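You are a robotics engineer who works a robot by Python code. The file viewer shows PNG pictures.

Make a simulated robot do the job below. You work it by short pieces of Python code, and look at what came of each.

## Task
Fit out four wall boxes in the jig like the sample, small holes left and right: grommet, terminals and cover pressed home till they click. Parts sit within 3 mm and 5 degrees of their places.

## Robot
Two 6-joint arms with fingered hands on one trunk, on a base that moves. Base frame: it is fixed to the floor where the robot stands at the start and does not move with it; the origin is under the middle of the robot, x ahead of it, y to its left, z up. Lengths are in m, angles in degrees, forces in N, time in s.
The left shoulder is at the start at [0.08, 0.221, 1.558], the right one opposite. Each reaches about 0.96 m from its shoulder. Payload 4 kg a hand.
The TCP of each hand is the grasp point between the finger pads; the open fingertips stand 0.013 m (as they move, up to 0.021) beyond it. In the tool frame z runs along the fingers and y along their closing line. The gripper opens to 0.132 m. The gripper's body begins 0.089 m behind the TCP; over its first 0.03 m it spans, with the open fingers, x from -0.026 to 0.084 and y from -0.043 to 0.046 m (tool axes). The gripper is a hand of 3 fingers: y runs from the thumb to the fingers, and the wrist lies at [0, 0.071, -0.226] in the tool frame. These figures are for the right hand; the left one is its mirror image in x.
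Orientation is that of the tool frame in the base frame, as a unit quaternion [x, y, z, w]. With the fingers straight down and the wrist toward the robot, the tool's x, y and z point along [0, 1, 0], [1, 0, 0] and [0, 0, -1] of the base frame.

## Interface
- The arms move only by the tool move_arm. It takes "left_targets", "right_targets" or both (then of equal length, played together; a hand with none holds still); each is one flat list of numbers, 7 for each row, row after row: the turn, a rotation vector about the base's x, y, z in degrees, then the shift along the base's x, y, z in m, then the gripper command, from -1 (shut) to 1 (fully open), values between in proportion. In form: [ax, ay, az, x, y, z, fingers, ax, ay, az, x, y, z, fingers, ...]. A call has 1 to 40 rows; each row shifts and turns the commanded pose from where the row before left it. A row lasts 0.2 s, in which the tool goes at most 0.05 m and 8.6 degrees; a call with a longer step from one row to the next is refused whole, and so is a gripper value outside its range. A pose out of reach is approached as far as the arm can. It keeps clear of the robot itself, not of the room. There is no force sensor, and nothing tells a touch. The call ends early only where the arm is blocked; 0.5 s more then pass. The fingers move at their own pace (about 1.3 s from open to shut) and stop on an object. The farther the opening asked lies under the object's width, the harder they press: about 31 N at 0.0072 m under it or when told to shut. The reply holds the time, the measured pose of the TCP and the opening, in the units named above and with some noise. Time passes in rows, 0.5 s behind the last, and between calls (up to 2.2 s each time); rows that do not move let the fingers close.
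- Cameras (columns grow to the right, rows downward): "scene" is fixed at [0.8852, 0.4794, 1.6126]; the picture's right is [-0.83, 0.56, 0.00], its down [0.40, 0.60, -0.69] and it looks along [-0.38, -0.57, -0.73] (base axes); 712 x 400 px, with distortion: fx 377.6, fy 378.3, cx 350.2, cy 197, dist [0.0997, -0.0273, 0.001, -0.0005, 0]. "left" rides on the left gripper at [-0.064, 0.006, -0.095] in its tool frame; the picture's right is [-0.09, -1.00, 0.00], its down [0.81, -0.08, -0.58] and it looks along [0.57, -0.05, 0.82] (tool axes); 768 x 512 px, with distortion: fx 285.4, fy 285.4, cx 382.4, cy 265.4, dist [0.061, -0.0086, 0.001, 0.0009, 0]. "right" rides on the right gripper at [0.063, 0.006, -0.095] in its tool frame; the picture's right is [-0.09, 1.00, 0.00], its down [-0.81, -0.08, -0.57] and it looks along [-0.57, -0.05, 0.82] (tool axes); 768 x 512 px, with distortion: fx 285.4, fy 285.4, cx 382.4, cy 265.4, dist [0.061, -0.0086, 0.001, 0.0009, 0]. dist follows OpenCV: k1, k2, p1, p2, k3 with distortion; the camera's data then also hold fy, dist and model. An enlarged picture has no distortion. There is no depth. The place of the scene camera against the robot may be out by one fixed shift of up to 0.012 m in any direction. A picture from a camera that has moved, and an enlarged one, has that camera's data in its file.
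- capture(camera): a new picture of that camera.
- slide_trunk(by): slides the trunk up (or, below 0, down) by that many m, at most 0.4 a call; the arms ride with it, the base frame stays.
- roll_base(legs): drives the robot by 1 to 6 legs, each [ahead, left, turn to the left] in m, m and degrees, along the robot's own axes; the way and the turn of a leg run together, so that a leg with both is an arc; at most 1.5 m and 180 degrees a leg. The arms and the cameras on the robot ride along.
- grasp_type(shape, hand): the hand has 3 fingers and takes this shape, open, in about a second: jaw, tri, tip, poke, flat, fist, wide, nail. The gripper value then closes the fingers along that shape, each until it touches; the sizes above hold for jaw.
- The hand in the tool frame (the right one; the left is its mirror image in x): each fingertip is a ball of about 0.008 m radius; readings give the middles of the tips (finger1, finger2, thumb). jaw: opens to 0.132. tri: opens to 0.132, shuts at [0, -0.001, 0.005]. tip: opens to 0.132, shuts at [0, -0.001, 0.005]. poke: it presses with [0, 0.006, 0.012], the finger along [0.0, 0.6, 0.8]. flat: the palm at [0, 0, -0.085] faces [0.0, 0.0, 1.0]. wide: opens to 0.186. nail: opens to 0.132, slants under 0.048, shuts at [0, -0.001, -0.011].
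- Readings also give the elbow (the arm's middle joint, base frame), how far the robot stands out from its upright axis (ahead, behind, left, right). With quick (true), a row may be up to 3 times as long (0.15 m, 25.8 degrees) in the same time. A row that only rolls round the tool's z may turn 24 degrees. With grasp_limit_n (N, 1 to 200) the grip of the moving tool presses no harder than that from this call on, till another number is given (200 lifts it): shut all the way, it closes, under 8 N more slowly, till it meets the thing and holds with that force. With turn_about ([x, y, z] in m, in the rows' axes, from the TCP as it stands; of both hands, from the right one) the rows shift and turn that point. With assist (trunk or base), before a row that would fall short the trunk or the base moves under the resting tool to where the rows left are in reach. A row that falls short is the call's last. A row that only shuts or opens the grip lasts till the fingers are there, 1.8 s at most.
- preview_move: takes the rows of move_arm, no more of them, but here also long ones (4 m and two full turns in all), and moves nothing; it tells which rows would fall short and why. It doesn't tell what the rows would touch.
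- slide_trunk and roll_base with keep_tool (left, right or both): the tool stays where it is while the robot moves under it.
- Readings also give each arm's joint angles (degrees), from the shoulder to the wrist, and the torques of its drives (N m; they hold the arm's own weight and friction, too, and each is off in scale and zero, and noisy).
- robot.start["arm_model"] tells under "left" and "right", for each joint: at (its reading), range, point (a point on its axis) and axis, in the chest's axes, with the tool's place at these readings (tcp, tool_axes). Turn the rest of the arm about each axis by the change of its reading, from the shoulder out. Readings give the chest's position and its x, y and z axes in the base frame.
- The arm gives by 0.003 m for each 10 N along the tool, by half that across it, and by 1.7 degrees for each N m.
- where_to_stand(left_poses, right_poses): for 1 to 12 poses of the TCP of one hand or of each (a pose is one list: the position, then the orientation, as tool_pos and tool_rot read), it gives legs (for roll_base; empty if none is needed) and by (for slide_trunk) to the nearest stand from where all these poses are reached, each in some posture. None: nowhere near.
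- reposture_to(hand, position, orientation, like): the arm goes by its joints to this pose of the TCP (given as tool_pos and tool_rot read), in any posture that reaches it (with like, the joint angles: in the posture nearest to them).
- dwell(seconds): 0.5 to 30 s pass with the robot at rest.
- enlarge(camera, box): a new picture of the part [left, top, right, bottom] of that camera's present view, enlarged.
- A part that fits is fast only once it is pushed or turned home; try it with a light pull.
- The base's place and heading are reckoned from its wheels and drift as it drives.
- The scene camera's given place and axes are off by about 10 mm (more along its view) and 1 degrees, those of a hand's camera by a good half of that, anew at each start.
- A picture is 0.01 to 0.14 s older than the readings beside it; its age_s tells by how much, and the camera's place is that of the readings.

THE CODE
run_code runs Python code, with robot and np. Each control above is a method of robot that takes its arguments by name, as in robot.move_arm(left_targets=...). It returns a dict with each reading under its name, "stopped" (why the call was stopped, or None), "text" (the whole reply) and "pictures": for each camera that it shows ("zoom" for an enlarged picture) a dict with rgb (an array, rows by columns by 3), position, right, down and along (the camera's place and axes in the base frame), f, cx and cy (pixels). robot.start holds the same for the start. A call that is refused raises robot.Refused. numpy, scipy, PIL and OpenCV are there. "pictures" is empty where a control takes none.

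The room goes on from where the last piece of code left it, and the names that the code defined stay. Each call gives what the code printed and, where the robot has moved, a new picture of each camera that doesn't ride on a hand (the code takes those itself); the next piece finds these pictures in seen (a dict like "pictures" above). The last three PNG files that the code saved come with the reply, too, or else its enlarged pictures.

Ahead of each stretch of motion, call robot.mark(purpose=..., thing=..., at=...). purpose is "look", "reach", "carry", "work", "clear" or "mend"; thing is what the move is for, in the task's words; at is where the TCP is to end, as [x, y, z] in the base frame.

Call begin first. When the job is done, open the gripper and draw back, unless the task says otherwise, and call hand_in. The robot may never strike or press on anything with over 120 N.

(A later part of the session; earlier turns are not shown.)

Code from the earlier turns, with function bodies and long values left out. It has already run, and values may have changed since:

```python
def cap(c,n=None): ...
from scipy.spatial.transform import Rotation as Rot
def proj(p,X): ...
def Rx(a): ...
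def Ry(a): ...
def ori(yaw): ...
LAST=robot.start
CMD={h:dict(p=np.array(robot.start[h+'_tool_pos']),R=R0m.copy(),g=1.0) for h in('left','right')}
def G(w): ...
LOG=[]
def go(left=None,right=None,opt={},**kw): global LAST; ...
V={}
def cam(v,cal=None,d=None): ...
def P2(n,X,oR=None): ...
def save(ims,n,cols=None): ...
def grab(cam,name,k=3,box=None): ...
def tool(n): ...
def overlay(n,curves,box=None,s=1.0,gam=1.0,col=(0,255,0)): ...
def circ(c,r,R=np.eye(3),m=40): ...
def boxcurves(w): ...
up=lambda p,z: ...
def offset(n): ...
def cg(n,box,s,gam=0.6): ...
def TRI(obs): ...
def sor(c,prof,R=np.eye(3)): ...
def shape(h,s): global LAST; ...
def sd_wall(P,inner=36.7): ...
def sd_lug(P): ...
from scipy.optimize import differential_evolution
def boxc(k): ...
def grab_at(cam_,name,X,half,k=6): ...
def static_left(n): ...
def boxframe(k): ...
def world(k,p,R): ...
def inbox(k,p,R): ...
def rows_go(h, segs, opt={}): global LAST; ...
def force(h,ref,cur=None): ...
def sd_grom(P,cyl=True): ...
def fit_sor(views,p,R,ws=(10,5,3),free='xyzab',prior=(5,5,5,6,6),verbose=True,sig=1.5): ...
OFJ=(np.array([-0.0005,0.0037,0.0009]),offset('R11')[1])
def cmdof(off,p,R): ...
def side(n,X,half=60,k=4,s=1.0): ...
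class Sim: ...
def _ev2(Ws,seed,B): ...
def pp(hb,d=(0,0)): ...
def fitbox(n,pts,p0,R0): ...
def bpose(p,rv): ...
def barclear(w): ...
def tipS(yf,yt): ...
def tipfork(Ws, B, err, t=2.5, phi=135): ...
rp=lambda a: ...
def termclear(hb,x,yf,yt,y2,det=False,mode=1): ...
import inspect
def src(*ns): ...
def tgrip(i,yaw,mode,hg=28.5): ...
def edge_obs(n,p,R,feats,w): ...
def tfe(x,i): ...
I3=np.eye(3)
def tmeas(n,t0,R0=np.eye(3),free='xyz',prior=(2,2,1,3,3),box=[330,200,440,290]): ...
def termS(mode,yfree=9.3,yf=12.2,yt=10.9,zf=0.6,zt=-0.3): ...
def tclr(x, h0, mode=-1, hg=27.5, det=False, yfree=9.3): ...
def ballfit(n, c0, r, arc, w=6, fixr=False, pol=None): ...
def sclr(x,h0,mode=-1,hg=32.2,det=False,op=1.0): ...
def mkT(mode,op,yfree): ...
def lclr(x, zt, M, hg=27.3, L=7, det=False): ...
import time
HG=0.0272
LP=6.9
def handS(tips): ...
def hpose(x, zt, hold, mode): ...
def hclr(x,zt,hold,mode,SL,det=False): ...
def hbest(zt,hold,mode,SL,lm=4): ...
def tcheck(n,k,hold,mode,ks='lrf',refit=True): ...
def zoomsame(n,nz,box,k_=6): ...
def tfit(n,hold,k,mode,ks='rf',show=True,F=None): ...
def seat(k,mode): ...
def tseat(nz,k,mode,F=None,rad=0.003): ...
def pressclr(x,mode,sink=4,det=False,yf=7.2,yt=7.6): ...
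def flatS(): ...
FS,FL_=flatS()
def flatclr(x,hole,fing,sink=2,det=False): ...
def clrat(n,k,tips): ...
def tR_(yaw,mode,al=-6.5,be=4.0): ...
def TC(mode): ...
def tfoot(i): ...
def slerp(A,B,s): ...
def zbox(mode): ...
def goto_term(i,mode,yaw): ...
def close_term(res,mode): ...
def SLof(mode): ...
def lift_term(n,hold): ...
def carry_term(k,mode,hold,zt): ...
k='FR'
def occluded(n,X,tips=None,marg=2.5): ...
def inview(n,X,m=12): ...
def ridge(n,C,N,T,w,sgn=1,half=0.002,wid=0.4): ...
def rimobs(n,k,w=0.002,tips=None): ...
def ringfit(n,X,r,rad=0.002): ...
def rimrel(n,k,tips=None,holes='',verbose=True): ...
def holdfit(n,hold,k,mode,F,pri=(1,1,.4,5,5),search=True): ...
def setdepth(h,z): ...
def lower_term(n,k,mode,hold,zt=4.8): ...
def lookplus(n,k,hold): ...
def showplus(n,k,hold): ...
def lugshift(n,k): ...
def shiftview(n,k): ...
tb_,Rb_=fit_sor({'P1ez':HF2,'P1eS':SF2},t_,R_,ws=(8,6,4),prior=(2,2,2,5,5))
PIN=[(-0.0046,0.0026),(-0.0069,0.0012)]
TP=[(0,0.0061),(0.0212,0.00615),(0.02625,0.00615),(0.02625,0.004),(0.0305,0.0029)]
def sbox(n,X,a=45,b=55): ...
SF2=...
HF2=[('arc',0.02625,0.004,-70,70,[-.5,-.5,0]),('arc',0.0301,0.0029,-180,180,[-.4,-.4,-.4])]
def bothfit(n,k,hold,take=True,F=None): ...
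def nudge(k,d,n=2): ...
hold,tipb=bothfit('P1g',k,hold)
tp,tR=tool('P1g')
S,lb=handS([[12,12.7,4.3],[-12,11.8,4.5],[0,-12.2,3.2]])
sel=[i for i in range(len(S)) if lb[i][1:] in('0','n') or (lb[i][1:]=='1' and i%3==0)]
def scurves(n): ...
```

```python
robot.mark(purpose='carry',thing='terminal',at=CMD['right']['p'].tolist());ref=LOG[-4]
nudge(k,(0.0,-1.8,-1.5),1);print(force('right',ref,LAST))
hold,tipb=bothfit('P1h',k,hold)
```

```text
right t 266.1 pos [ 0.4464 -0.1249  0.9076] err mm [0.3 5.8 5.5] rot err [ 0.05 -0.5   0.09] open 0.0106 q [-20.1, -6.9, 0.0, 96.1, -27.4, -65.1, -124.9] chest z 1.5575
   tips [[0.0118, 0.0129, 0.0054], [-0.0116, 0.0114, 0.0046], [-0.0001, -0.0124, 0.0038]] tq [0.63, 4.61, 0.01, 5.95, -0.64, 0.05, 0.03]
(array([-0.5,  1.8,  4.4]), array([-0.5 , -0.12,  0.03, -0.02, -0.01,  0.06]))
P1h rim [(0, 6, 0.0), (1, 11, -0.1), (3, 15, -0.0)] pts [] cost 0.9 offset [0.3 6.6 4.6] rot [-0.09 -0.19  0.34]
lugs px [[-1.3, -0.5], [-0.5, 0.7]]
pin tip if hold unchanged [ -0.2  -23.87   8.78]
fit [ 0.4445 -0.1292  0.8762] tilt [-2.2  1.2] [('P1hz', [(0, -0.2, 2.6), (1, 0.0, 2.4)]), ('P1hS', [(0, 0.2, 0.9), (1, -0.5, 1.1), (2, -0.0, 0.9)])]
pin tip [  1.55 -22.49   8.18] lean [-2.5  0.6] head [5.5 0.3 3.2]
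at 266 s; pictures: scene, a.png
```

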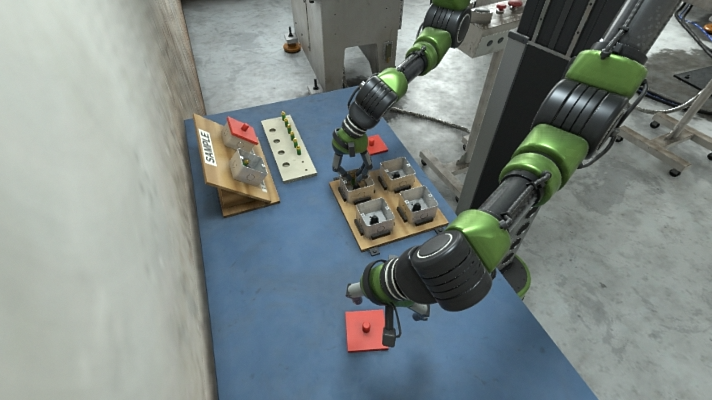

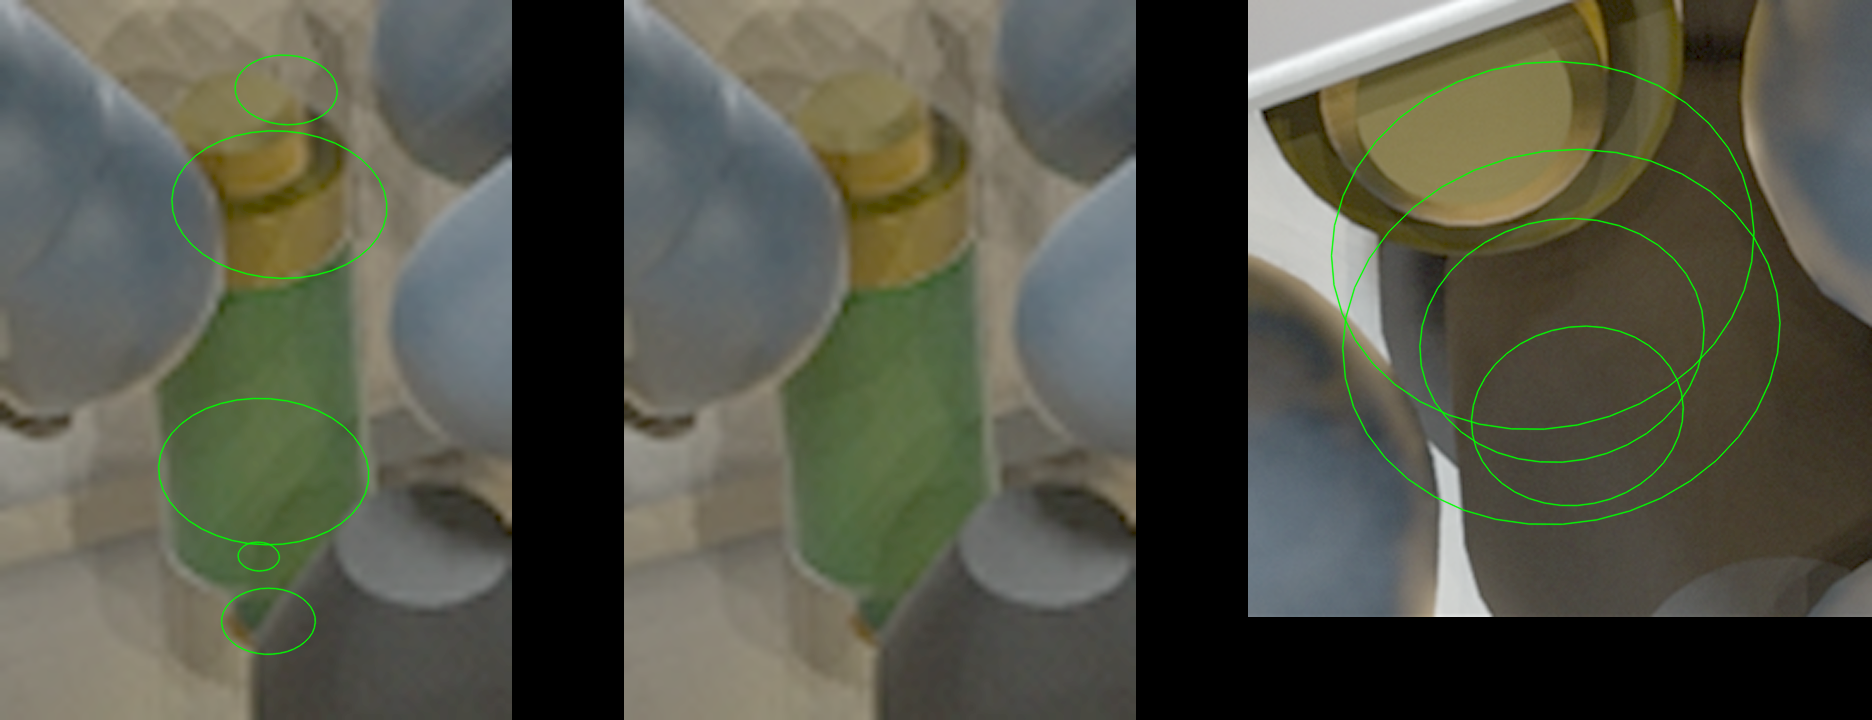

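```python
Rb=boxframe(k)[1];R_=Rb@Ry(3)@Rx(8);t_=world(k,np.array([0,-25,-1.5]),I3)[0]+R_[:,2]*LP/1000
HF3=[('arc',0.02625,0.00615,110,240,[.3,.3,-.3]),('arc',0.0301,0.0029,90,270,[-.4,-.4,-.4])]
SF3=[('arc',0,0.00595,-85,0,[.5,-.3,.7]),('arc',0.0212,0.00615,-25,70,[-.8,.3,.3]),('arc',0.0302,0.0027,-180,180),('line',0.002,0.02,0.0059,1,[.5,-.3,.7]),('line',0.001,0.01,0.0059,-1,[.5,-.3,.7])]
top=TRI([('P1hS',P2('P1hS',t_)*0+sbox('P1hS',tool('P1h')[0]+tool('P1h')[1]@hold[0]+[0,0,.008],32,45)[:2]+np.array([236,110])/8),('P1hz',P2('P1hz',tool('P1h')[0]+tool('P1h')[1]@(hold[0]+hold[1][:,2]*0.026))-[130,140]+np.array([1464-1248,112])/2.4)]);print(inbox(k,top[0],I3)[0].round(1),top[1])
z=top[0]-world(k,np.array([0,-25,-1.5]),I3)[0];print(np.linalg.norm(z));z/=np.linalg.norm(z);R_=Rot.from_rotvec(np.cross([0,0,1],z)).as_matrix();t_=top[0]-z*0.0301
t2,R2=fit_sor({'P1hz':HF3,'P1hS':SF3},t_,R_,ws=(10,6,4),prior=(2,2,2,5,5));print('pin tip',inbox(k,t2-R2[:,2]*LP/1000,R2)[0].round(2),'foot',inbox(k,t2,R2)[0].round(2),'top',inbox(k,t2+R2[:,2]*0.02625,R2)[0].round(2),'lean',np.degrees(inbox(k,t2,R2)[1][:2,2]).round(1))
bx=sbox('P1hS',t2+[0,0,.01],32,45);u=P2('P1hz',t2+R2[:,2]*0.026).astype(int)
save([overlay('P1hS',sor(t2,TP[:2]+TP[4:]+PIN,R2)+boxcurves(boxframe(k))[2:3],box=bx,s=8,gam=.5),overlay('P1hz',sor(t2,TP[1:],R2),box=np.array([max(0,u[0]-130),max(0,u[1]-140),u[0]+200,u[1]+200]),s=2.1,gam=.5)],'a.png')
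```

```text
[  0.6 -28.2  38.1] [0.12, 0.0]
0.03973476770649284
fit [ 0.4424 -0.1318  0.8699] tilt [-0.3 -6.3] [('P1hz', [(0, 1.6, 2.0), (1, -0.2, 1.6)]), ('P1hS', [(0, -1.1, 0.9), (1, 0.2, 0.2), (2, -0.2, 0.5), (3, 0.4, 0.4), (4, 0.5, 0.3)])]
pin tip [ -0.31 -24.69   1.88] foot [ -0.15 -25.44   8.74] top [  0.43 -28.26  34.83] lean [ 1.3 -6.2]
at 266 s; pictures: a.png
```

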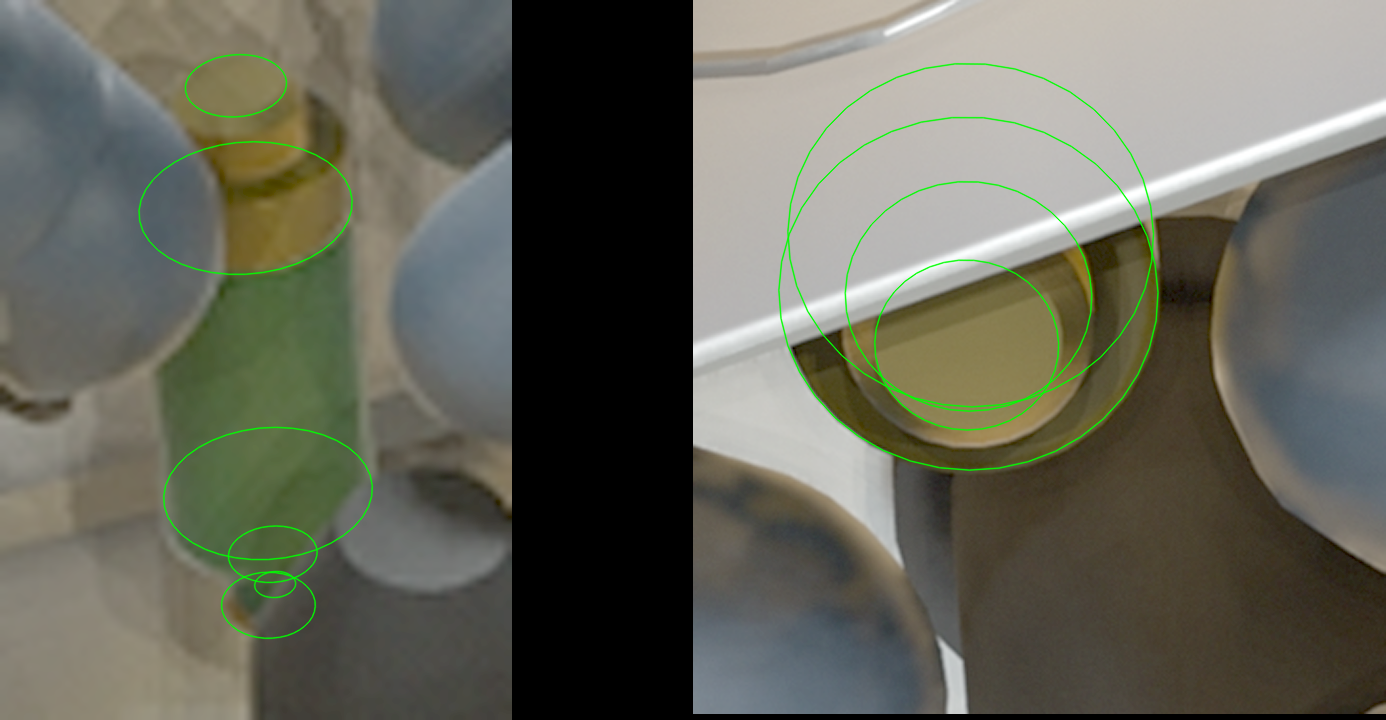

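```python
c=CMD['right'];pu=np.array([c['p'][0],c['p'][1]+0.010,0.952])
robot.mark(purpose='mend',thing='terminal',at=pu.tolist())
rows_go('right',[(c['p']+[0,0.0015,0.004],None,None,2),(c['p']+[0,0.003,0.015],None,None,2),(pu,None,None,3)],opt={'grasp_limit_n':200})
cap('scene');grab_at('scene','S23',seat(k,1)+[0,0,0.03],16,6);print(lugshift('S23',k))
cap('right');grab('right','Q1',3,[200,90,600,400]);rimrel('Q1',k,holes='fn')
bx=sbox('S23',t2+[0,0,.01],40,45);im=side('L22',boxc(k)+[0,-0.02,0.045],14,6,2.4)
save([cg('S23',bx,8,.5),im],'a.png');save(cg('Q1',[250,50,950,700],1.6,.6),'b.png')
```

```text
right t 268.4 pos [ 0.4451 -0.1153  0.953 ] err mm [-1.   5.4  1. ] rot err [ 0.29 -0.22  0.09] open 0.011 q [-21.5, -7.0, 0.0, 104.0, -26.4, -72.9, -127.4] chest z 1.5576
   tips [[0.0124, 0.0141, 0.0056], [-0.012, 0.0147, 0.0049], [-0.0001, -0.0154, 0.0049]] tq [0.29, 7.95, -0.07, 8.36, -0.23, 0.09, -0.01]
[[-2.0065 -0.5156]
 [-1.9899  0.2798]]
Q1 rim [(0, 6, 0.0), (1, 6, -0.3), (2, 6, 0.1), (3, 15, 0.3)] pts [[-0.2, 0.1], [0.1, -0.3]] cost 2.5 offset [-0.6  5.5  0.5] rot [-0.2  -0.03  0.11]
at 268 s; pictures: scene, a.png, b.png
```

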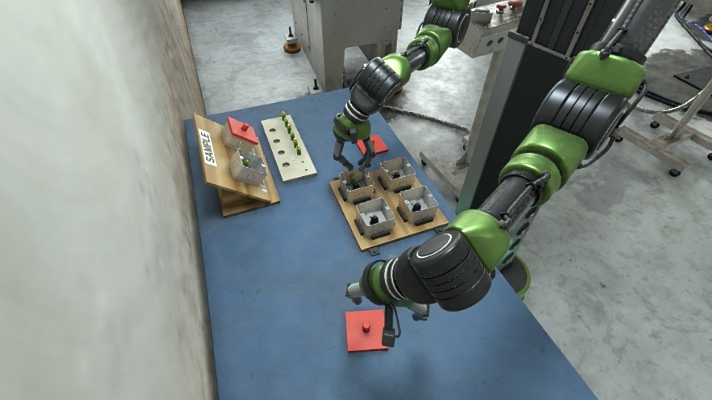

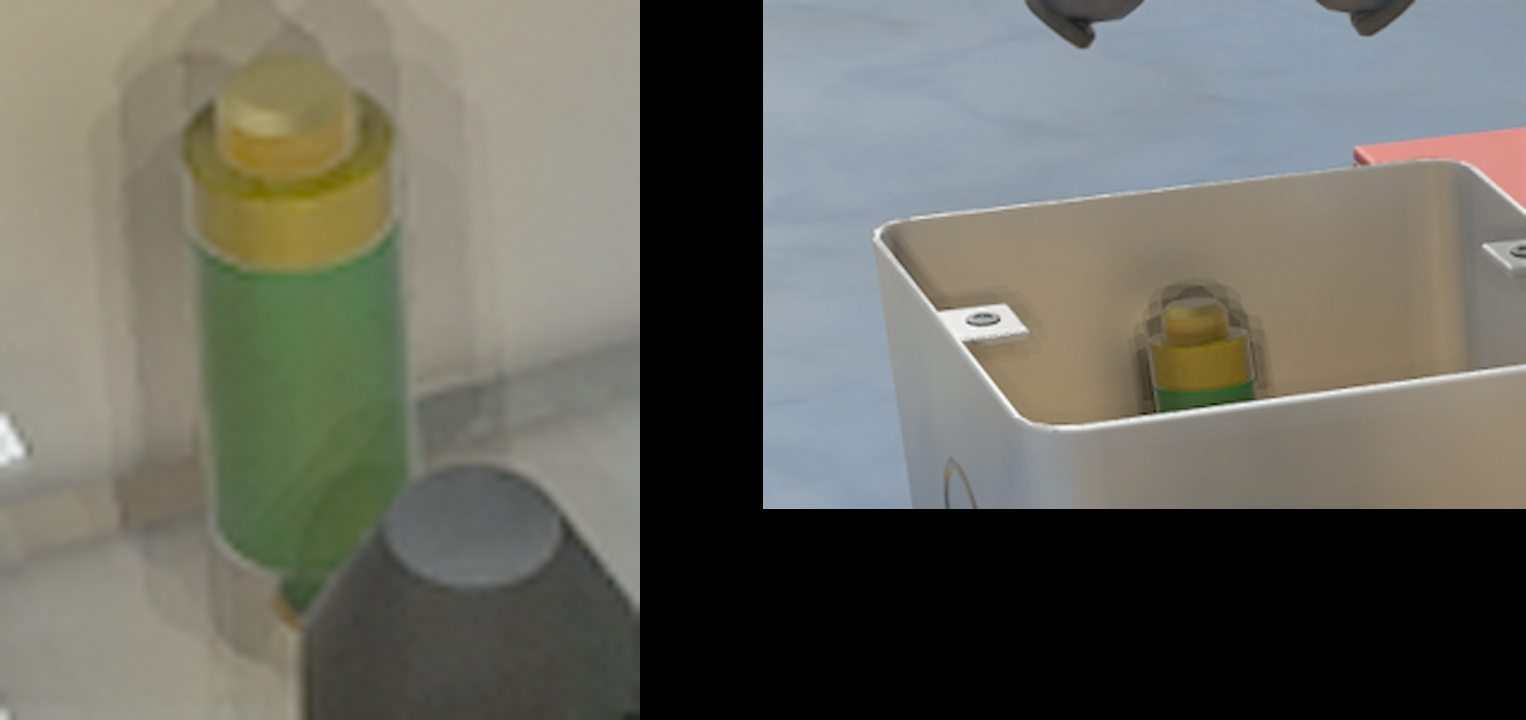

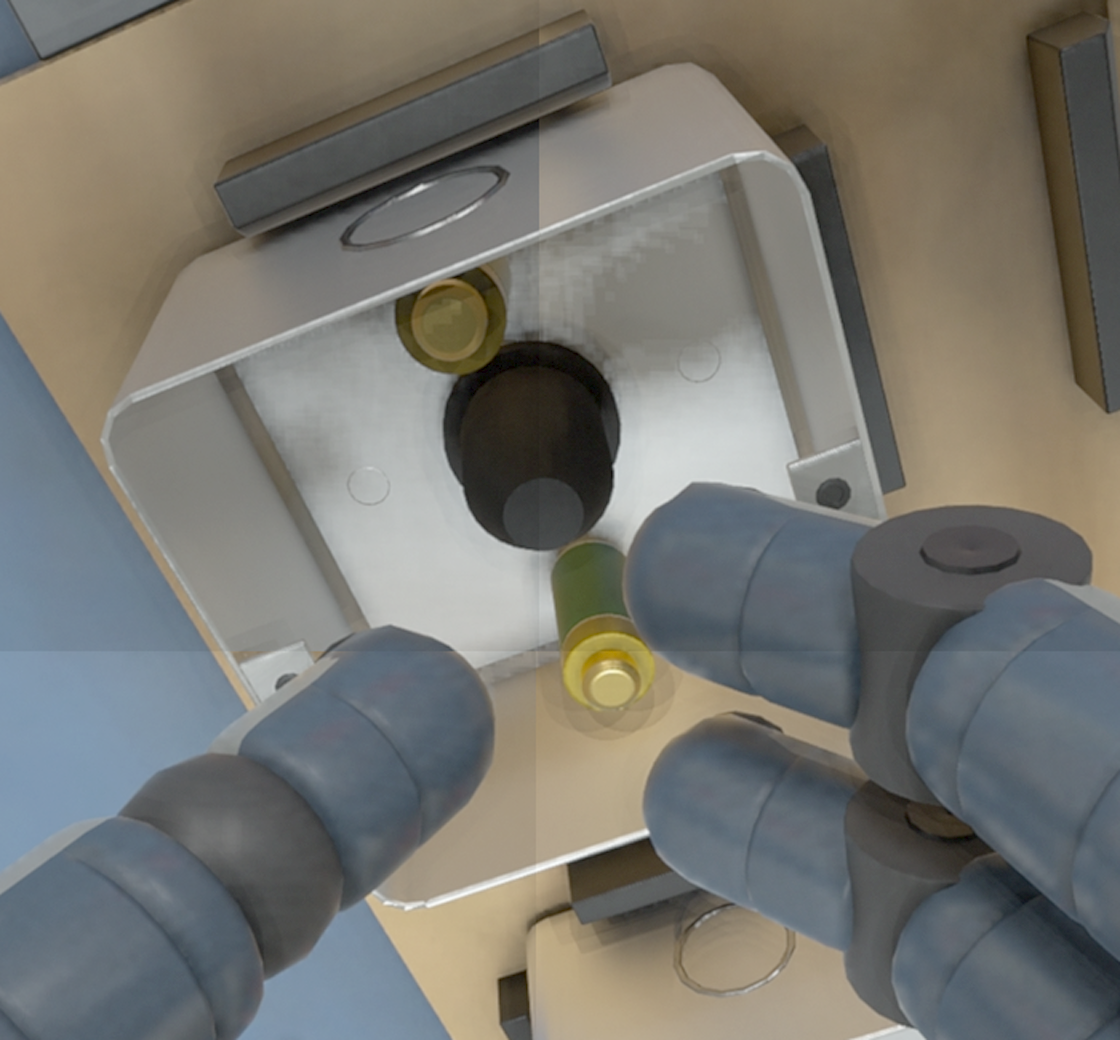

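```python
shiftview('S23',k);d=lugshift('L22',k) if False else None
grab_at('left','L23',boxc(k)+[0,-0.01,0.045],24,6);static_left('L23');d=lugshift('L23',k);print(d);V['L23']['cx']+=d.mean(0)[0];V['L23']['cy']+=d.mean(0)[1]
u=P2('Q1',t2+R2[:,2]*0.026);b0=cap('right');ub=proj(b0,t2+R2[:,2]*0.026)[0];zoomsame('Q1','Q1z',[ub[0]-40,ub[1]-27,ub[0]+40,ub[1]+27])
SF4=[('arc',0,0.00595,-85,-15,[.5,-.3,.7]),('arc',0.0212,0.00615,-70,70,[-.8,.3,.3]),('arc',0.02625,0.00615,-130,130),('line',0.002,0.02,0.0059,1,[.5,-.3,.7]),('line',0.001,0.02,0.0059,-1,[.5,-.3,.7])]
LF4=[('arc',0.0212,0.00615,-70,70,[-.8,.3,.3]),('line',0.0215,0.026,0.00615,1),('line',0.0215,0.026,0.00615,-1)]
HF4=[('arc',0.02625,0.00615,100,260),('arc',0.0301,0.0029,-180,180,[-.4,-.4,-.4])]
R_=Rb@Ry(0.5)@Rx(9);t_=world(k,np.array([0.6,-28.3,38.1]),I3)[0]-R_[:,2]*0.0301
t2,R2=fit_sor({'Q1z':HF4,'S23':SF4,'L23':LF4},t_,R_,ws=(20,12,6),prior=(5,5,5,15,15),sig=0.7);print('pin tip',inbox(k,t2-R2[:,2]*LP/1000,R2)[0].round(2),'foot',inbox(k,t2,R2)[0].round(2),'top',inbox(k,t2+R2[:,2]*0.02625,R2)[0].round(2),'lean',np.degrees(inbox(k,t2,R2)[1][:2,2]).round(1))
bx=sbox('S23',t2+[0,0,.01],32,45);u=P2('Q1z',t2+R2[:,2]*0.026).astype(int)
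save([overlay('S23',sor(t2,TP[:3]+TP[4:]+PIN,R2)+boxcurves(boxframe(k))[2:3],box=bx,s=8,gam=.5),np.ascontiguousarray(overlay('L23',sor(t2,TP[1:],R2),box=sbox('L23',t2+[0,0,.025],35,35),s=8,gam=.5)[::-1,::-1]),overlay('Q1z',sor(t2,TP[1:],R2),box=np.array([max(0,u[0]-110),max(0,u[1]-110),u[0]+110,u[1]+110]),s=2.5,gam=.5)],'a.png')
```

```text
[[ 2.1318 -3.0307]
 [ 2.5378 -2.9719]]
fit [ 0.4423 -0.1322  0.87  ] tilt [-0.1 -5.6] [('Q1z', [(0, 0.2, 0.9), (1, 0.1, 2.4)]), ('S23', [(0, -1.6, 1.1), (1, -0.1, 0.3), (2, 0.0, 0.5), (3, 0.1, 0.5), (4, 0.4, 0.5)]), ('L23', [(0, 0.3, 0.2), (1, 1.4, 1.2), (2, -0.1, 1.3)])]
pin tip [ -0.31 -25.19   1.98] foot [ -0.16 -25.84   8.84] top [  0.44 -28.34  34.97] lean [ 1.3 -5.5]
at 268 s; pictures: a.png
```

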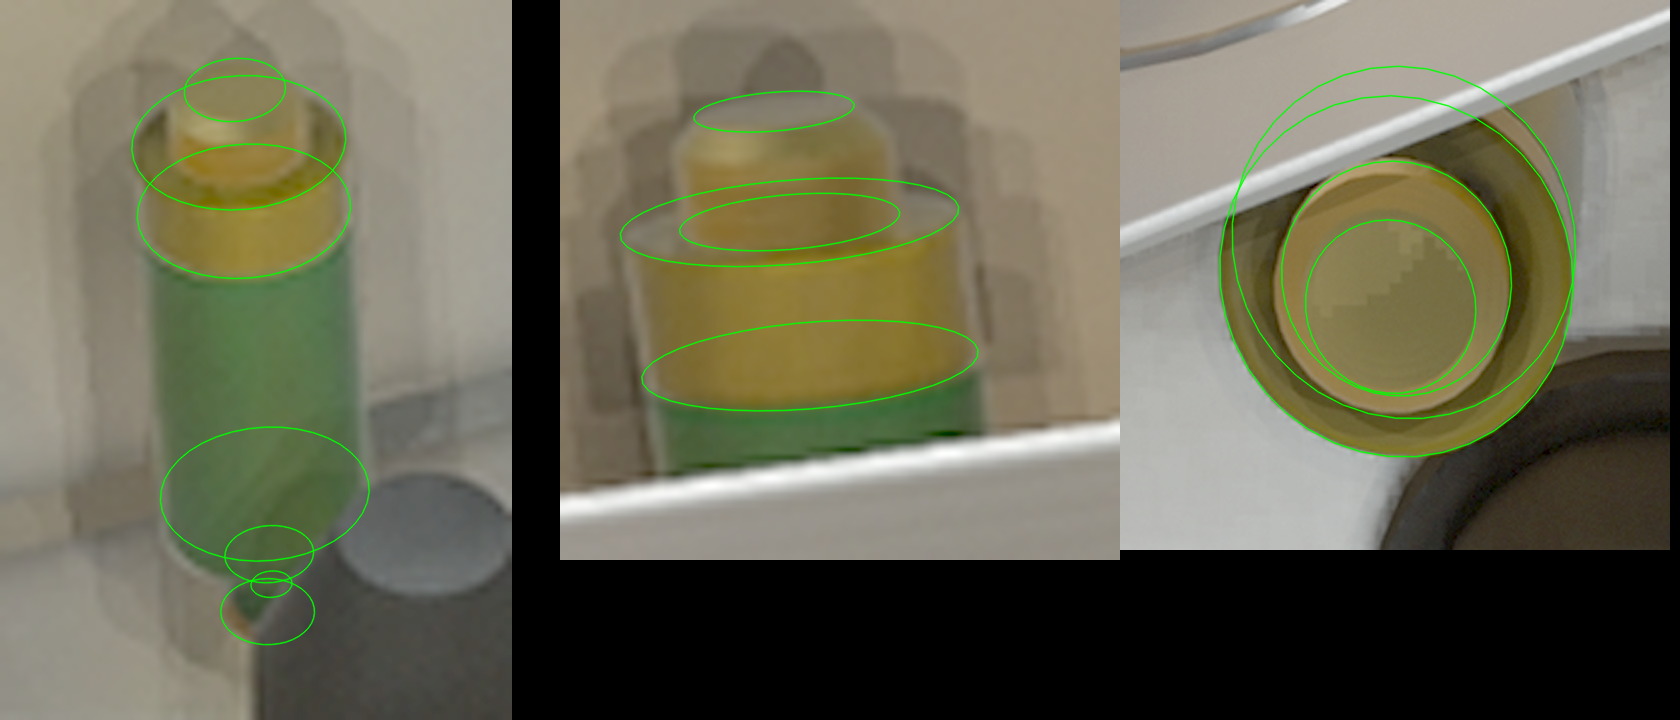

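```python
TS2=Sim([[(0,-7.2),(1.55,-7.2),(2.6,-4.8),(2.6,1),(0,1)],[(0,0),(6,0),(6,26.2),(0,26.2)]],2.9,wall=([(0,1,0)],9.3))
rng=np.random.default_rng(1);B=24
def leanstate(B):
    tip=np.c_[rng.normal(0.3,0.2,B),rng.uniform(1.55,2.1,B),np.full(B,1.42)];top=np.c_[rng.normal(0.44,0.1,B),np.full(B,-3.35)];dz=np.sqrt(33.4**2-((top-tip[:,:2])**2).sum(1));a=np.c_[top-tip[:,:2],dz]/33.4
    R0=Rot.from_rotvec(np.cross([0,0,1],a)).as_matrix();return tip+a*7.2,R0
p0,R0=leanstate(B);mu=rng.uniform(0.3,0.9,B);p1,R1=TS2.run(p0,R0,mu,mu,T=0.3,dt=0.003,it=20);stay=(np.abs(p1-p0).max(1)<0.6);print('stay put',stay.mean())
def pushsim(phi,z,over,dirn=None,lat=0.0,speed=8.):
    yax=1.8-5.15*z/34.;c=np.array([0.4,yax,z]);u=np.array([np.sin(np.radians(phi)),np.cos(np.radians(phi)),0]);dn=u if dirn is None else np.array([np.sin(np.radians(dirn)),np.cos(np.radians(dirn)),0])
    err=np.c_[rng.normal(0,0.5,(B,2)),rng.normal(0,0.5,B)];T1=(1.5+over)/speed
    def f(t):
        s=1.5-speed*t if t<T1 else (-over if t<T1+0.05 else -over+25*(t-T1-0.05));S=np.zeros((B,1,4));S[:,0,:3]=c+u*13.7+dn*s+err;S[...,3]=7.7;return S
    p2,R2=TS2.run(p0,R0,mu,rng.uniform(0.5,1.0,B),fork=f,T=T1+0.5,dt=0.003,it=20,kk=2)
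    inh=(p2[:,2]<6)&(np.hypot(p2[:,0],p2[:,1])<1.5)&(R2[:,2,2]>0.95);stand=(~inh)&(R2[:,2,2]>0.95);return round(inh.mean(),2),round(stand.mean(),2)
t_=time.time()
for phi,z in((30,25),(22,28),(38,21),(45,15)):
    print(phi,z,[(ov,pushsim(phi,z,ov),pushsim(phi,z,ov,dirn=0)) for ov in(1.0,2.5)])
print(time.time()-t_)
```

```text
stay put 0.0
30 25 [(1.0, (np.float64(0.04), np.float64(0.0)), (np.float64(0.0), np.float64(0.0))), (2.5, (np.float64(0.0), np.float64(0.0)), (np.float64(0.04), np.float64(0.0)))]
22 28 [(1.0, (np.float64(0.0), np.float64(0.0)), (np.float64(0.04), np.float64(0.0))), (2.5, (np.float64(0.04), np.float64(0.0)), (np.float64(0.08), np.float64(0.0)))]
38 21 [(1.0, (np.float64(0.0), np.float64(0.0)), (np.float64(0.04), np.float64(0.0))), (2.5, (np.float64(0.0), np.float64(0.0)), (np.float64(0.0), np.float64(0.0)))]
45 15 [(1.0, (np.float64(0.0), np.float64(0.0)), (np.float64(0.12), np.float64(0.0))), (2.5, (np.float64(0.0), np.float64(0.0)), (np.float64(0.0), np.float64(0.0)))]
140.08549284934998
at 268 s; pictures: none, as the robot has not moved
```

```python
p1,R1=TS2.run(p0,R0,mu,mu,T=0.3,dt=0.003,it=20,rec=10)
for b in range(4):
    print(round(mu[b],2),[( (o[0][b]-o[1][b]*7.2).round(1).tolist(),np.degrees(o[1][b][:2]).round(0).tolist()) for o in TS2.out[::2]])
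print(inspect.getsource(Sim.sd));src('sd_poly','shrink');print(TS2.circ)
```

```text
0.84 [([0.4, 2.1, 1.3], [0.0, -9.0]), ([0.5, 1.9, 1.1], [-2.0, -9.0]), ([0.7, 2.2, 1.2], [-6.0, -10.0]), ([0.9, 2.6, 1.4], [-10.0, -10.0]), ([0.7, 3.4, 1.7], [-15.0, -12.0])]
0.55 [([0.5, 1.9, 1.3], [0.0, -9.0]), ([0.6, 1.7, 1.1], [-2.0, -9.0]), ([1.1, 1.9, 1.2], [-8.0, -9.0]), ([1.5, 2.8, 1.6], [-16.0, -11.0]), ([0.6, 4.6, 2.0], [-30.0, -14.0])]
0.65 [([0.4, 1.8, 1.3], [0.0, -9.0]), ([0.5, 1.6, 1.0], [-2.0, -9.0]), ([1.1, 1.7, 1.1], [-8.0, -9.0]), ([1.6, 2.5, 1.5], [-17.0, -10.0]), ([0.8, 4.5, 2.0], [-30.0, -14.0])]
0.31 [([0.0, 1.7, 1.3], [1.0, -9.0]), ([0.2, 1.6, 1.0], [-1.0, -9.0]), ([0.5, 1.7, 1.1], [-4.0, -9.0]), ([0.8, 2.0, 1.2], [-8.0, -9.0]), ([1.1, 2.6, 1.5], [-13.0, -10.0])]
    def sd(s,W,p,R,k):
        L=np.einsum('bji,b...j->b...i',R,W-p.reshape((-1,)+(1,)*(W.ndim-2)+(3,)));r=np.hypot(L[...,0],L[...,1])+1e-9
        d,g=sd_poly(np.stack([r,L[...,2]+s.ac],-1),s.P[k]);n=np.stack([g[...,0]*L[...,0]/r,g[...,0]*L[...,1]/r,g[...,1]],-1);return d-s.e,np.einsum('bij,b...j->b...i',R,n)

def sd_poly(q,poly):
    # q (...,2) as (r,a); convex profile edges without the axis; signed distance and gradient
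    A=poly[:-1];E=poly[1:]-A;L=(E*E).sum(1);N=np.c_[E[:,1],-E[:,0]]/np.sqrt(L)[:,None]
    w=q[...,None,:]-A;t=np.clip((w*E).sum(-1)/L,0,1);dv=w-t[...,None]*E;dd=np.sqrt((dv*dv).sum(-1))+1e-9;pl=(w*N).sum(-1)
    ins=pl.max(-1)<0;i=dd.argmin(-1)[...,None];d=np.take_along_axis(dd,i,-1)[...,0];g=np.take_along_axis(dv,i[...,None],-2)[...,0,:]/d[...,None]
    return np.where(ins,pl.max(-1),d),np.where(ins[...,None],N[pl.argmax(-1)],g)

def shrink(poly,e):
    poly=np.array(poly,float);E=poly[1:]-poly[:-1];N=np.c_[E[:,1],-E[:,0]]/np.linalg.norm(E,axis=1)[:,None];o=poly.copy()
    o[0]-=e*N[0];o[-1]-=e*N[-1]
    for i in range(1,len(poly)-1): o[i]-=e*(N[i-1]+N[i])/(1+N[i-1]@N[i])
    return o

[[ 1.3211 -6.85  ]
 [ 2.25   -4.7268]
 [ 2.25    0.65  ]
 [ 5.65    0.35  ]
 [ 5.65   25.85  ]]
at 268 s; pictures: none, as the robot has not moved
```

```python
TS2.Ia*=3000;p1,R1=TS2.run(p0,R0,mu,mu,T=0.5,dt=0.003,it=20);stay=(np.abs(p1-p0).max(1)<0.8);print('stay put',stay.mean(),(p1[:,2]<6).mean())
t_=time.time()
for phi,z in((30,25),(22,28),(38,21),(45,15)):
    print(phi,z,[(ov,[float(v) for v in pushsim(phi,z,ov,speed=12)],[float(v) for v in pushsim(phi,z,ov,dirn=0,speed=12)]) for ov in(1.2,2.5)])
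print(time.time()-t_)
```

```text
stay put 1.0 0.0
30 25 [(1.2, [1.0, 0.0], [1.0, 0.0]), (2.5, [1.0, 0.0], [1.0, 0.0])]
22 28 [(1.2, [1.0, 0.0], [1.0, 0.0]), (2.5, [1.0, 0.0], [1.0, 0.0])]
38 21 [(1.2, [1.0, 0.0], [0.96, 0.04]), (2.5, [1.0, 0.0], [1.0, 0.0])]
45 15 [(1.2, [1.0, 0.0], [0.92, 0.08]), (2.5, [1.0, 0.0], [1.0, 0.0])]
92.54852652549744
at 268 s; pictures: none, as the robot has not moved
```

```python
FB1=np.array([12,24.5,16.2]);FB2=np.array([-12,24.5,16.2])
def flatpose(ball,yaw,FB_,al=-9,be=0):
    R=ori(yaw)@Rx(al)@Ry(be);return np.array(ball,float)-R@FB_,R
def flatcl(ball,yaw,FB_,al=-9,terms=((0.4,-28.3,35.5),(0,25,29))):
    p_,R_=flatpose(ball,yaw,FB_,al);P=p_+FS[:,:3]@R_.T;D={'w':sd_wall(P)-2.2,'g':sd_grom(P,False),'l':sd_lug(P)}
    for j,(x_,y_,z_) in enumerate(terms): D['T%d'%j]=np.hypot(np.maximum(np.hypot(P[:,0]-x_,P[:,1]-y_)-6,0),np.maximum(P[:,2]-z_,0))
    return {q+':'+l:round(float((d-FS[:,3])[FL_==l].min()),1) for q,d in D.items() for l in('f','g','t','fn','gn') if (d-FS[:,3])[FL_==l].min()<3}
for yw in(140,150,160):
    print(yw,flatcl((8.8,-14.1,27),yw,FB1),flatcl((7,-16.9,27),yw,FB1),'press',flatcl((0,-25,32),yw,FB1,terms=((0,25,29),)))
```

```text
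140 {'w:g': 2.3, 'w:t': 0.2, 'g:f': 1.5, 'g:fn': -1.1, 'l:g': -2.6, 'l:t': -0.8, 'T0:f': 2.4} {'w:t': 1.7, 'g:fn': 1.0, 'l:g': -0.9, 'l:t': 2.5, 'T0:f': -0.9} press {'w:f': 1.5, 'g:gn': 1.2}
150 {'w:t': 0.5, 'g:f': 1.5, 'g:fn': -0.4, 'l:g': 1.5, 'l:t': -2.4, 'T0:f': 2.3} {'w:t': 2.1, 'g:fn': 1.9, 'l:g': 2.8, 'l:t': 0.8, 'T0:f': -1.0} press {'w:f': 1.5, 'g:g': 0.3, 'g:gn': -2.7}
160 {'w:t': 1.3, 'g:f': 1.5, 'g:fn': 0.5, 'l:t': -2.6, 'T0:f': 2.1} {'w:t': 2.9, 'g:g': 1.2, 'g:gn': 0.4, 'l:t': 0.1, 'T0:f': -1.2} press {'w:f': 1.5, 'g:g': -3.3, 'g:gn': -5.7}
at 268 s; pictures: none, as the robot has not moved
```

```python
def flatmin(ball,x,FB_,terms,skip=('T0:f',)):
    p_,R_=flatpose(ball,x[0],FB_,x[1],x[2]);P=p_+FS[:,:3]@R_.T;D={'w':sd_wall(P)-2.2,'g':sd_grom(P,False),'l':sd_lug(P)}
    for j,(x_,y_,z_) in enumerate(terms): D['T%d'%j]=np.hypot(np.maximum(np.hypot(P[:,0]-x_,P[:,1]-y_)-6,0),np.maximum(P[:,2]-z_,0))
    return {q+':'+l:round(float((d-FS[:,3])[FL_==l].min()),1) for q,d in D.items() for l in('f','g','t','fn','gn') if q+':'+l not in skip}
TT=((0.4,-28.3,35.5),(0,25,29))
def cst(x): return -min(min(flatmin(b,x,FB1,TT,('T0:f','g:f')).values()) for b in((8.8,-14.1,27.5),(7,-16.9,27.5),(8.8,-14.1,40)))
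r=differential_evolution(cst,[(135,185),(-10,15),(-10,10)],seed=0,popsize=10,maxiter=25,polish=False);print(r.x.round(0),-r.fun)
for x in(r.x,(150,5,0),(155,5,0)):
    print(np.round(x),{q:v for b in((8.8,-14.1,27.5),) for q,v in flatmin(b,x,FB1,TT).items() if v<4},{q:v for q,v in flatmin((7,-16.9,27.5),x,FB1,TT).items() if v<4})
```

```text
[151.  15.   9.] 2.8
[151.  15.   9.] {'g:f': 1.2, 'g:fn': 2.8, 'l:t': 2.9} {'g:f': 2.8, 'g:g': 3.0}
[150   5   0] {'g:f': 1.8, 'g:fn': 0.7, 'l:t': 1.8} {'g:f': 3.3, 'g:fn': 3.0}
[155   5   0] {'g:f': 1.8, 'g:fn': 1.0, 'l:t': 2.4} {'g:f': 3.3, 'g:g': 2.8, 'g:fn': 3.3, 'g:gn': 2.8}
at 268 s; pictures: none, as the robot has not moved
```

```python
OFJ=(np.array([0.0002,0.0042,0.0012]),OFJ[1])
def flatw(k,ball,x,FB_,off): return cmdof(off,*world(k,*flatpose(ball,x[0],FB_,x[1],x[2])))
XP=(153,8,3);p,R=flatw(k,(9.2,-13.6,44),XP,FB1,OFJ);robot.mark(purpose='mend',thing='terminal',at=p.tolist())
shape('right','flat');c=CMD['right']
go(None,[(p+[0,0,0.022],R,None,0.02),(p,None,None,0.012)]);print(LAST['right_fingertips'])
def flatS2(tips):
    S=FS.copy();tips=np.array(tips)*1000
    for nm,v,b in(('f',tips[0],FB1),('g',tips[1],FB2)): S[np.char.startswith(FL_,nm),1:3]+=(v-b)[1:]
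    return S
_handS=handS
def handS(tips):
    if np.array(tips)[0,2]>12: S=flatS2(np.array(tips)/1000);S2=np.array([[x_,y_,z_,14] for x_,y_ in((12,36),(-12,36),(0,-12)) for z_ in(-40,-55,-70)]);return np.vstack([S,S2]),np.r_[FL_,['x1']*9]
    return _handS(tips)
def flatlook(n,k,tag=''):
    cap('right');grab('right',n,3,[200,60,640,400]);rimrel(n,k,holes='fnlr');p_,R_=inbox(k,*tool(n));T_=np.array(LAST['right_fingertips'])*1000
    print('balls in box',(p_+T_[:2]@R_.T).round(1).tolist(),'nominal',(p_+np.array([FB1,FB2])@R_.T).round(1).tolist())
    cap('scene');grab_at('scene',n+'S',boxc(k)+[0,0,0.035],16,6);tp,tR=tool(n);C={}
    for m_ in(n,n+'S'):
        o=cam(m_)[0];C[m_]=[]
        for b in T_[:2]:
            X=tp+tR@b/1000;d=(X-o)/np.linalg.norm(X-o);e1=np.cross([0,0,1],d);e1/=np.linalg.norm(e1);C[m_].append(circ(X,0.008,np.c_[e1,np.cross(d,e1),d]))
    save([overlay(n,C[n]+boxcurves(boxframe(k)),box=np.array([250,50,1150,900]),s=0.9,gam=.6),overlay(n+'S',C[n+'S']+boxcurves(boxframe(k))[1:5],box=np.array([30,0,330,220]),s=3.4,gam=.6)],'a.png')
flatlook('Q2',k)
```

```text
right t 269.3 pos [ 0.4452 -0.1153  0.953 ] err mm [-0.9  5.4  1. ] rot err [ 0.29 -0.22  0.09] open 0.0 q [-21.5, -6.9, 0.0, 103.9, -26.4, -72.9, -127.4] chest z 1.5576
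flat [[0.0118, 0.0248, 0.0153], [-0.0124, 0.0248, 0.0158], [0.0002, 0.0241, 0.0007]]
right t 271.4 pos [ 0.4791 -0.1261  0.9232] err mm [-0.2  5.6  0.5] rot err [-0.11  0.09 -0.  ] open 0.0 q [-27.3, -1.5, 0.0, 90.7, -46.6, -75.8, -106.0] chest z 1.5576
[[0.0114, 0.026, 0.0161], [-0.0124, 0.0248, 0.0158], [0.0002, 0.0241, 0.0007]]
Q2 rim [(0, 6, -0.3), (2, 12, 0.1), (3, 11, 0.3)] pts [[0.2, -0.1], [-0.1, -0.2]] cost 5.0 offset [-0.5  5.9  0.4] rot [-0.22  0.15  0.31]
balls in box [[7.0, -11.1, 43.1], [18.9, 9.5, 42.2]] nominal [[8.0, -12.3, 43.3], [19.0, 9.0, 41.9]]
at 271 s; pictures: scene
```

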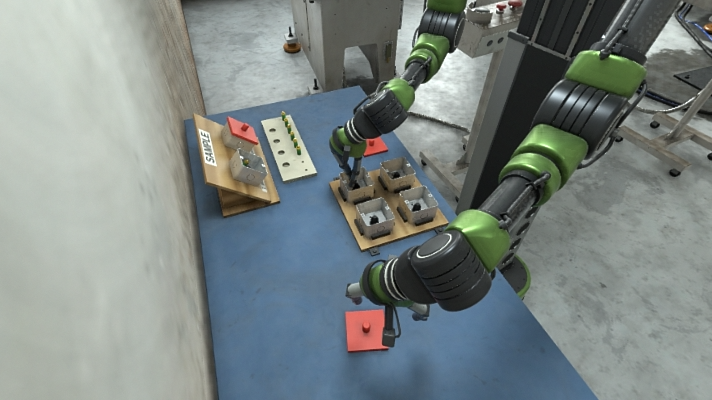

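```python
s_=inspect.getsource(flatlook).replace("s=0.9,gam","s=0.85,gam").replace("s=3.4,gam","s=3.2,gam");exec(s_)
n='Q2';print([ballfit(n,c0,8,arc,fixr=True)[:3] for c0,arc in(([12,25.2,15.8],(150,330)),([-12,24.8,15.8],(120,230)))])
tp,tR=tool(n);C={}
for m_ in(n,n+'S'):
    o=cam(m_)[0];C[m_]=[]
    for b in np.array([[12,25.2,15.8],[-12,24.8,15.8]]):
        X=tp+tR@b/1000;d=(X-o)/np.linalg.norm(X-o);e1=np.cross([0,0,1],d);e1/=np.linalg.norm(e1);C[m_].append(circ(X,0.008,np.c_[e1,np.cross(d,e1),d]))
save(overlay(n,C[n]+boxcurves(boxframe(k)),box=np.array([250,50,1150,900]),s=1.3,gam=.6),'a.png');save(overlay(n+'S',C[n+'S']+boxcurves(boxframe(k))[1:5],box=np.array([30,0,330,220]),s=4,gam=.6),'b.png')
```

```text
[(array([11.8, 25.9, 15.6]), np.float64(8.0), 0.39), (array([-13.4,  24.9,  14.8]), np.float64(8.0), 0.53)]
at 271 s; pictures: a.png, b.png
```

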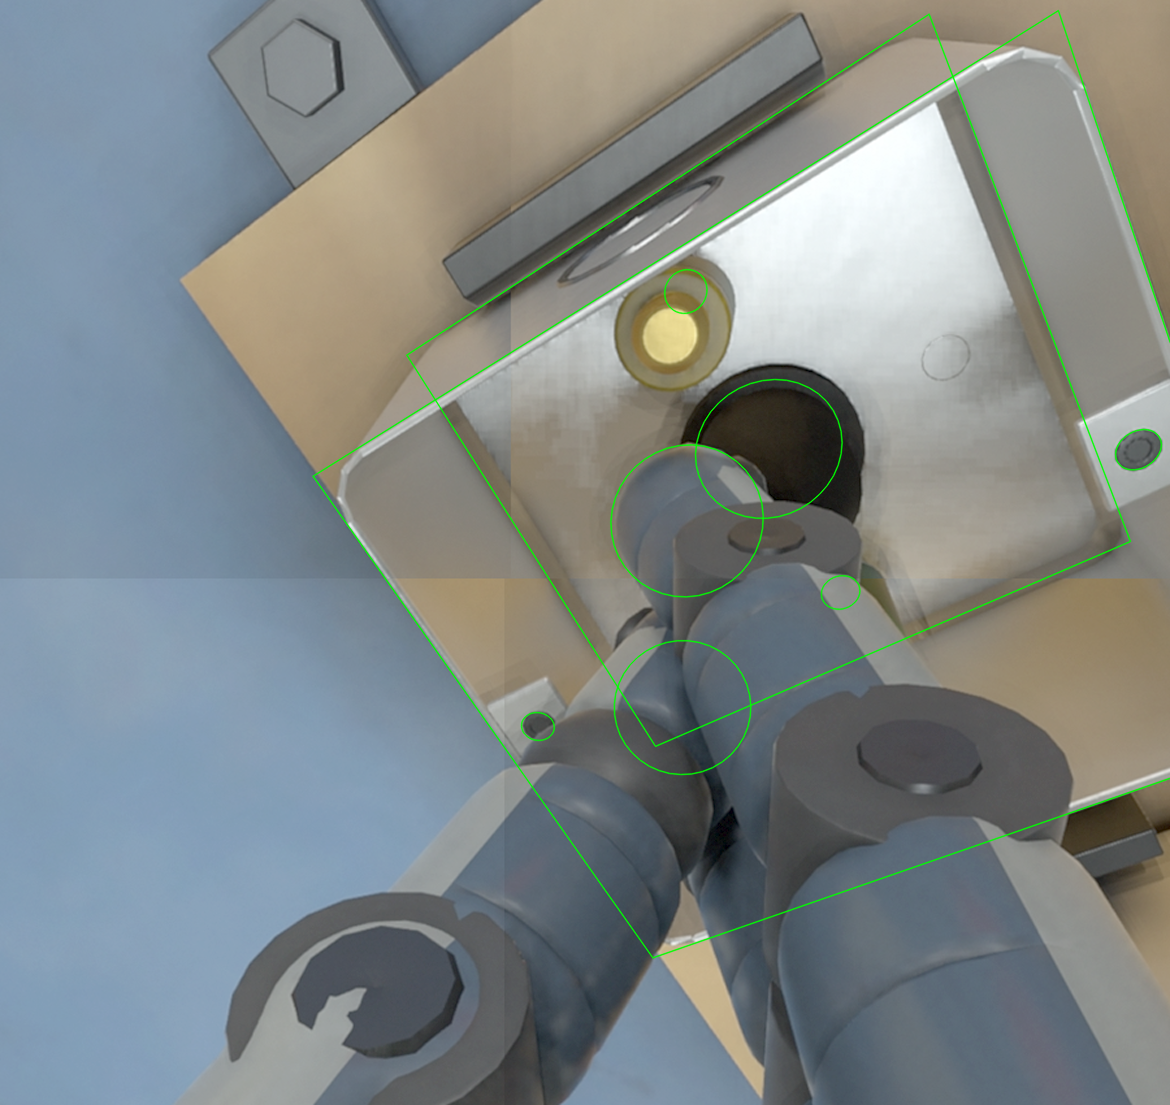

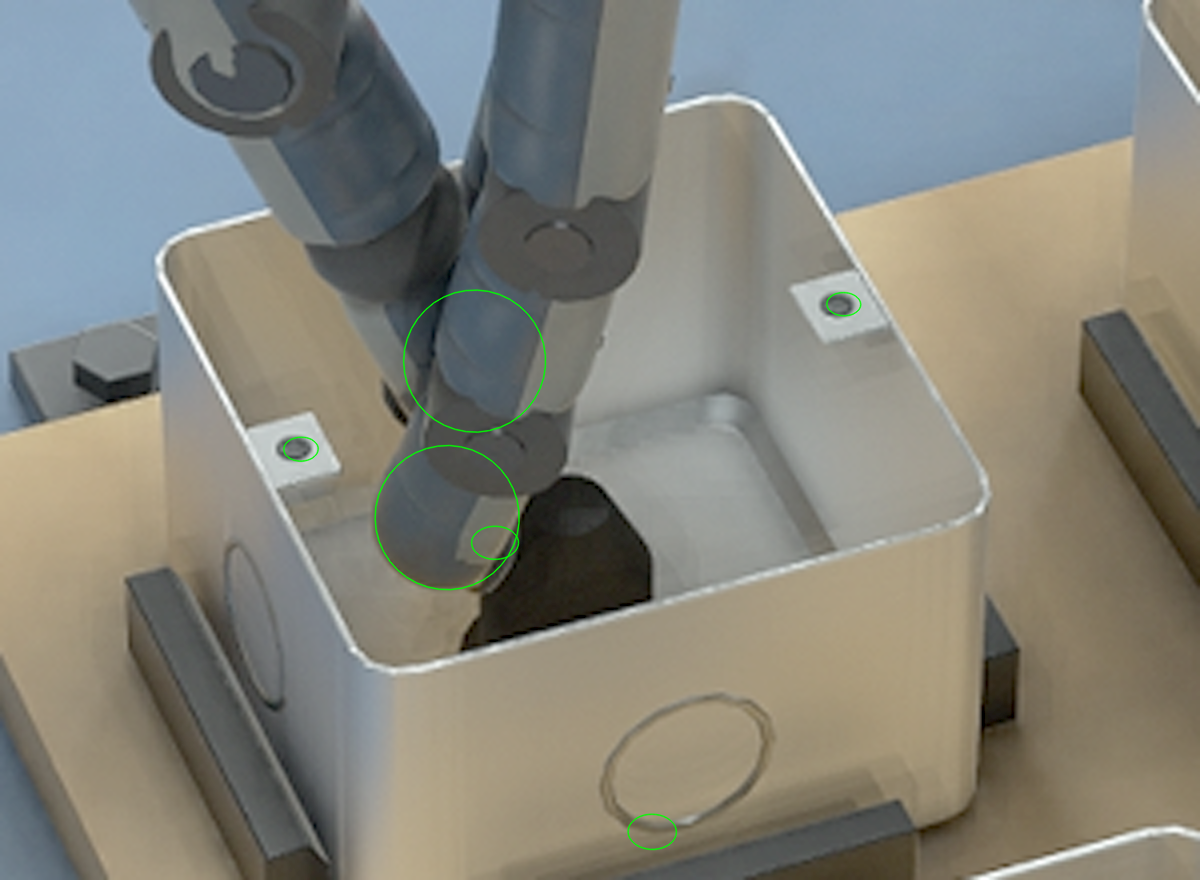

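```python
FB1=np.array([12,25.6,15.8]);off=offset('Q2');off=(off[0]+[0.0003,-0.0004,0.0003],off[1])
pa,R=flatw(k,(9.0,-13.9,27.5),XP,FB1,off);pb_,_=flatw(k,(6.5,-17.7,27.5),XP,FB1,off)
robot.mark(purpose='mend',thing='terminal',at=pb_.tolist());c=CMD['right']
rows_go('right',[(up(pa,c['p'][2]-0.005),R,None,1),(pa,None,None,2)])
def hl(n,k,X,half=40,holes='fnlr'):
    cap('right');grab('right',n,3,[200,60,640,400]);rimrel(n,k,holes=holes);p_,R_=inbox(k,*tool(n));print('balls',(p_+np.array([FB1,FB2])@R_.T).round(1).tolist())
    b0=cap('right');ub=proj(b0,X)[0];zoomsame(n,n+'z',[ub[0]-half*1.5,ub[1]-half,ub[0]+half*1.5,ub[1]+half])
hl('Q3',k,t2+[0,0,0.02]);save(overlay('Q3z',sor(t2,TP[:3],R2)+boxcurves(boxframe(k))[2:3],box=np.array([0,0,9999,9999]),s=1.5,gam=.6),'a.png')
```

```text
right t 272.5 pos [ 0.4804 -0.1282  0.9093] err mm [0.1 5.7 2.8] rot err [-0.    0.06  0.19] open 0.0 q [-26.8, -1.4, 0.0, 87.9, -46.9, -73.4, -104.1] chest z 1.5576
   tips [[0.0111, 0.0254, 0.0159], [-0.0124, 0.0248, 0.0158], [0.0002, 0.0241, 0.0007]] tq [0.78, 9.59, 0.08, 7.24, -0.53, 0.1, 0.04]
Q3 rim [(0, 5, 0.1), (2, 12, 0.7), (3, 12, 13.3)] pts [[-0.5, 0.5], [0.1, -0.0], [0.3, -0.6]] cost 44.1 offset [-0.8  4.   1.4] rot [ 0.29  0.2  -1.  ]
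balls [[8.6, -14.7, 28.4], [21.1, 5.8, 27.1]]
at 273 s; pictures: scene, a.png
```

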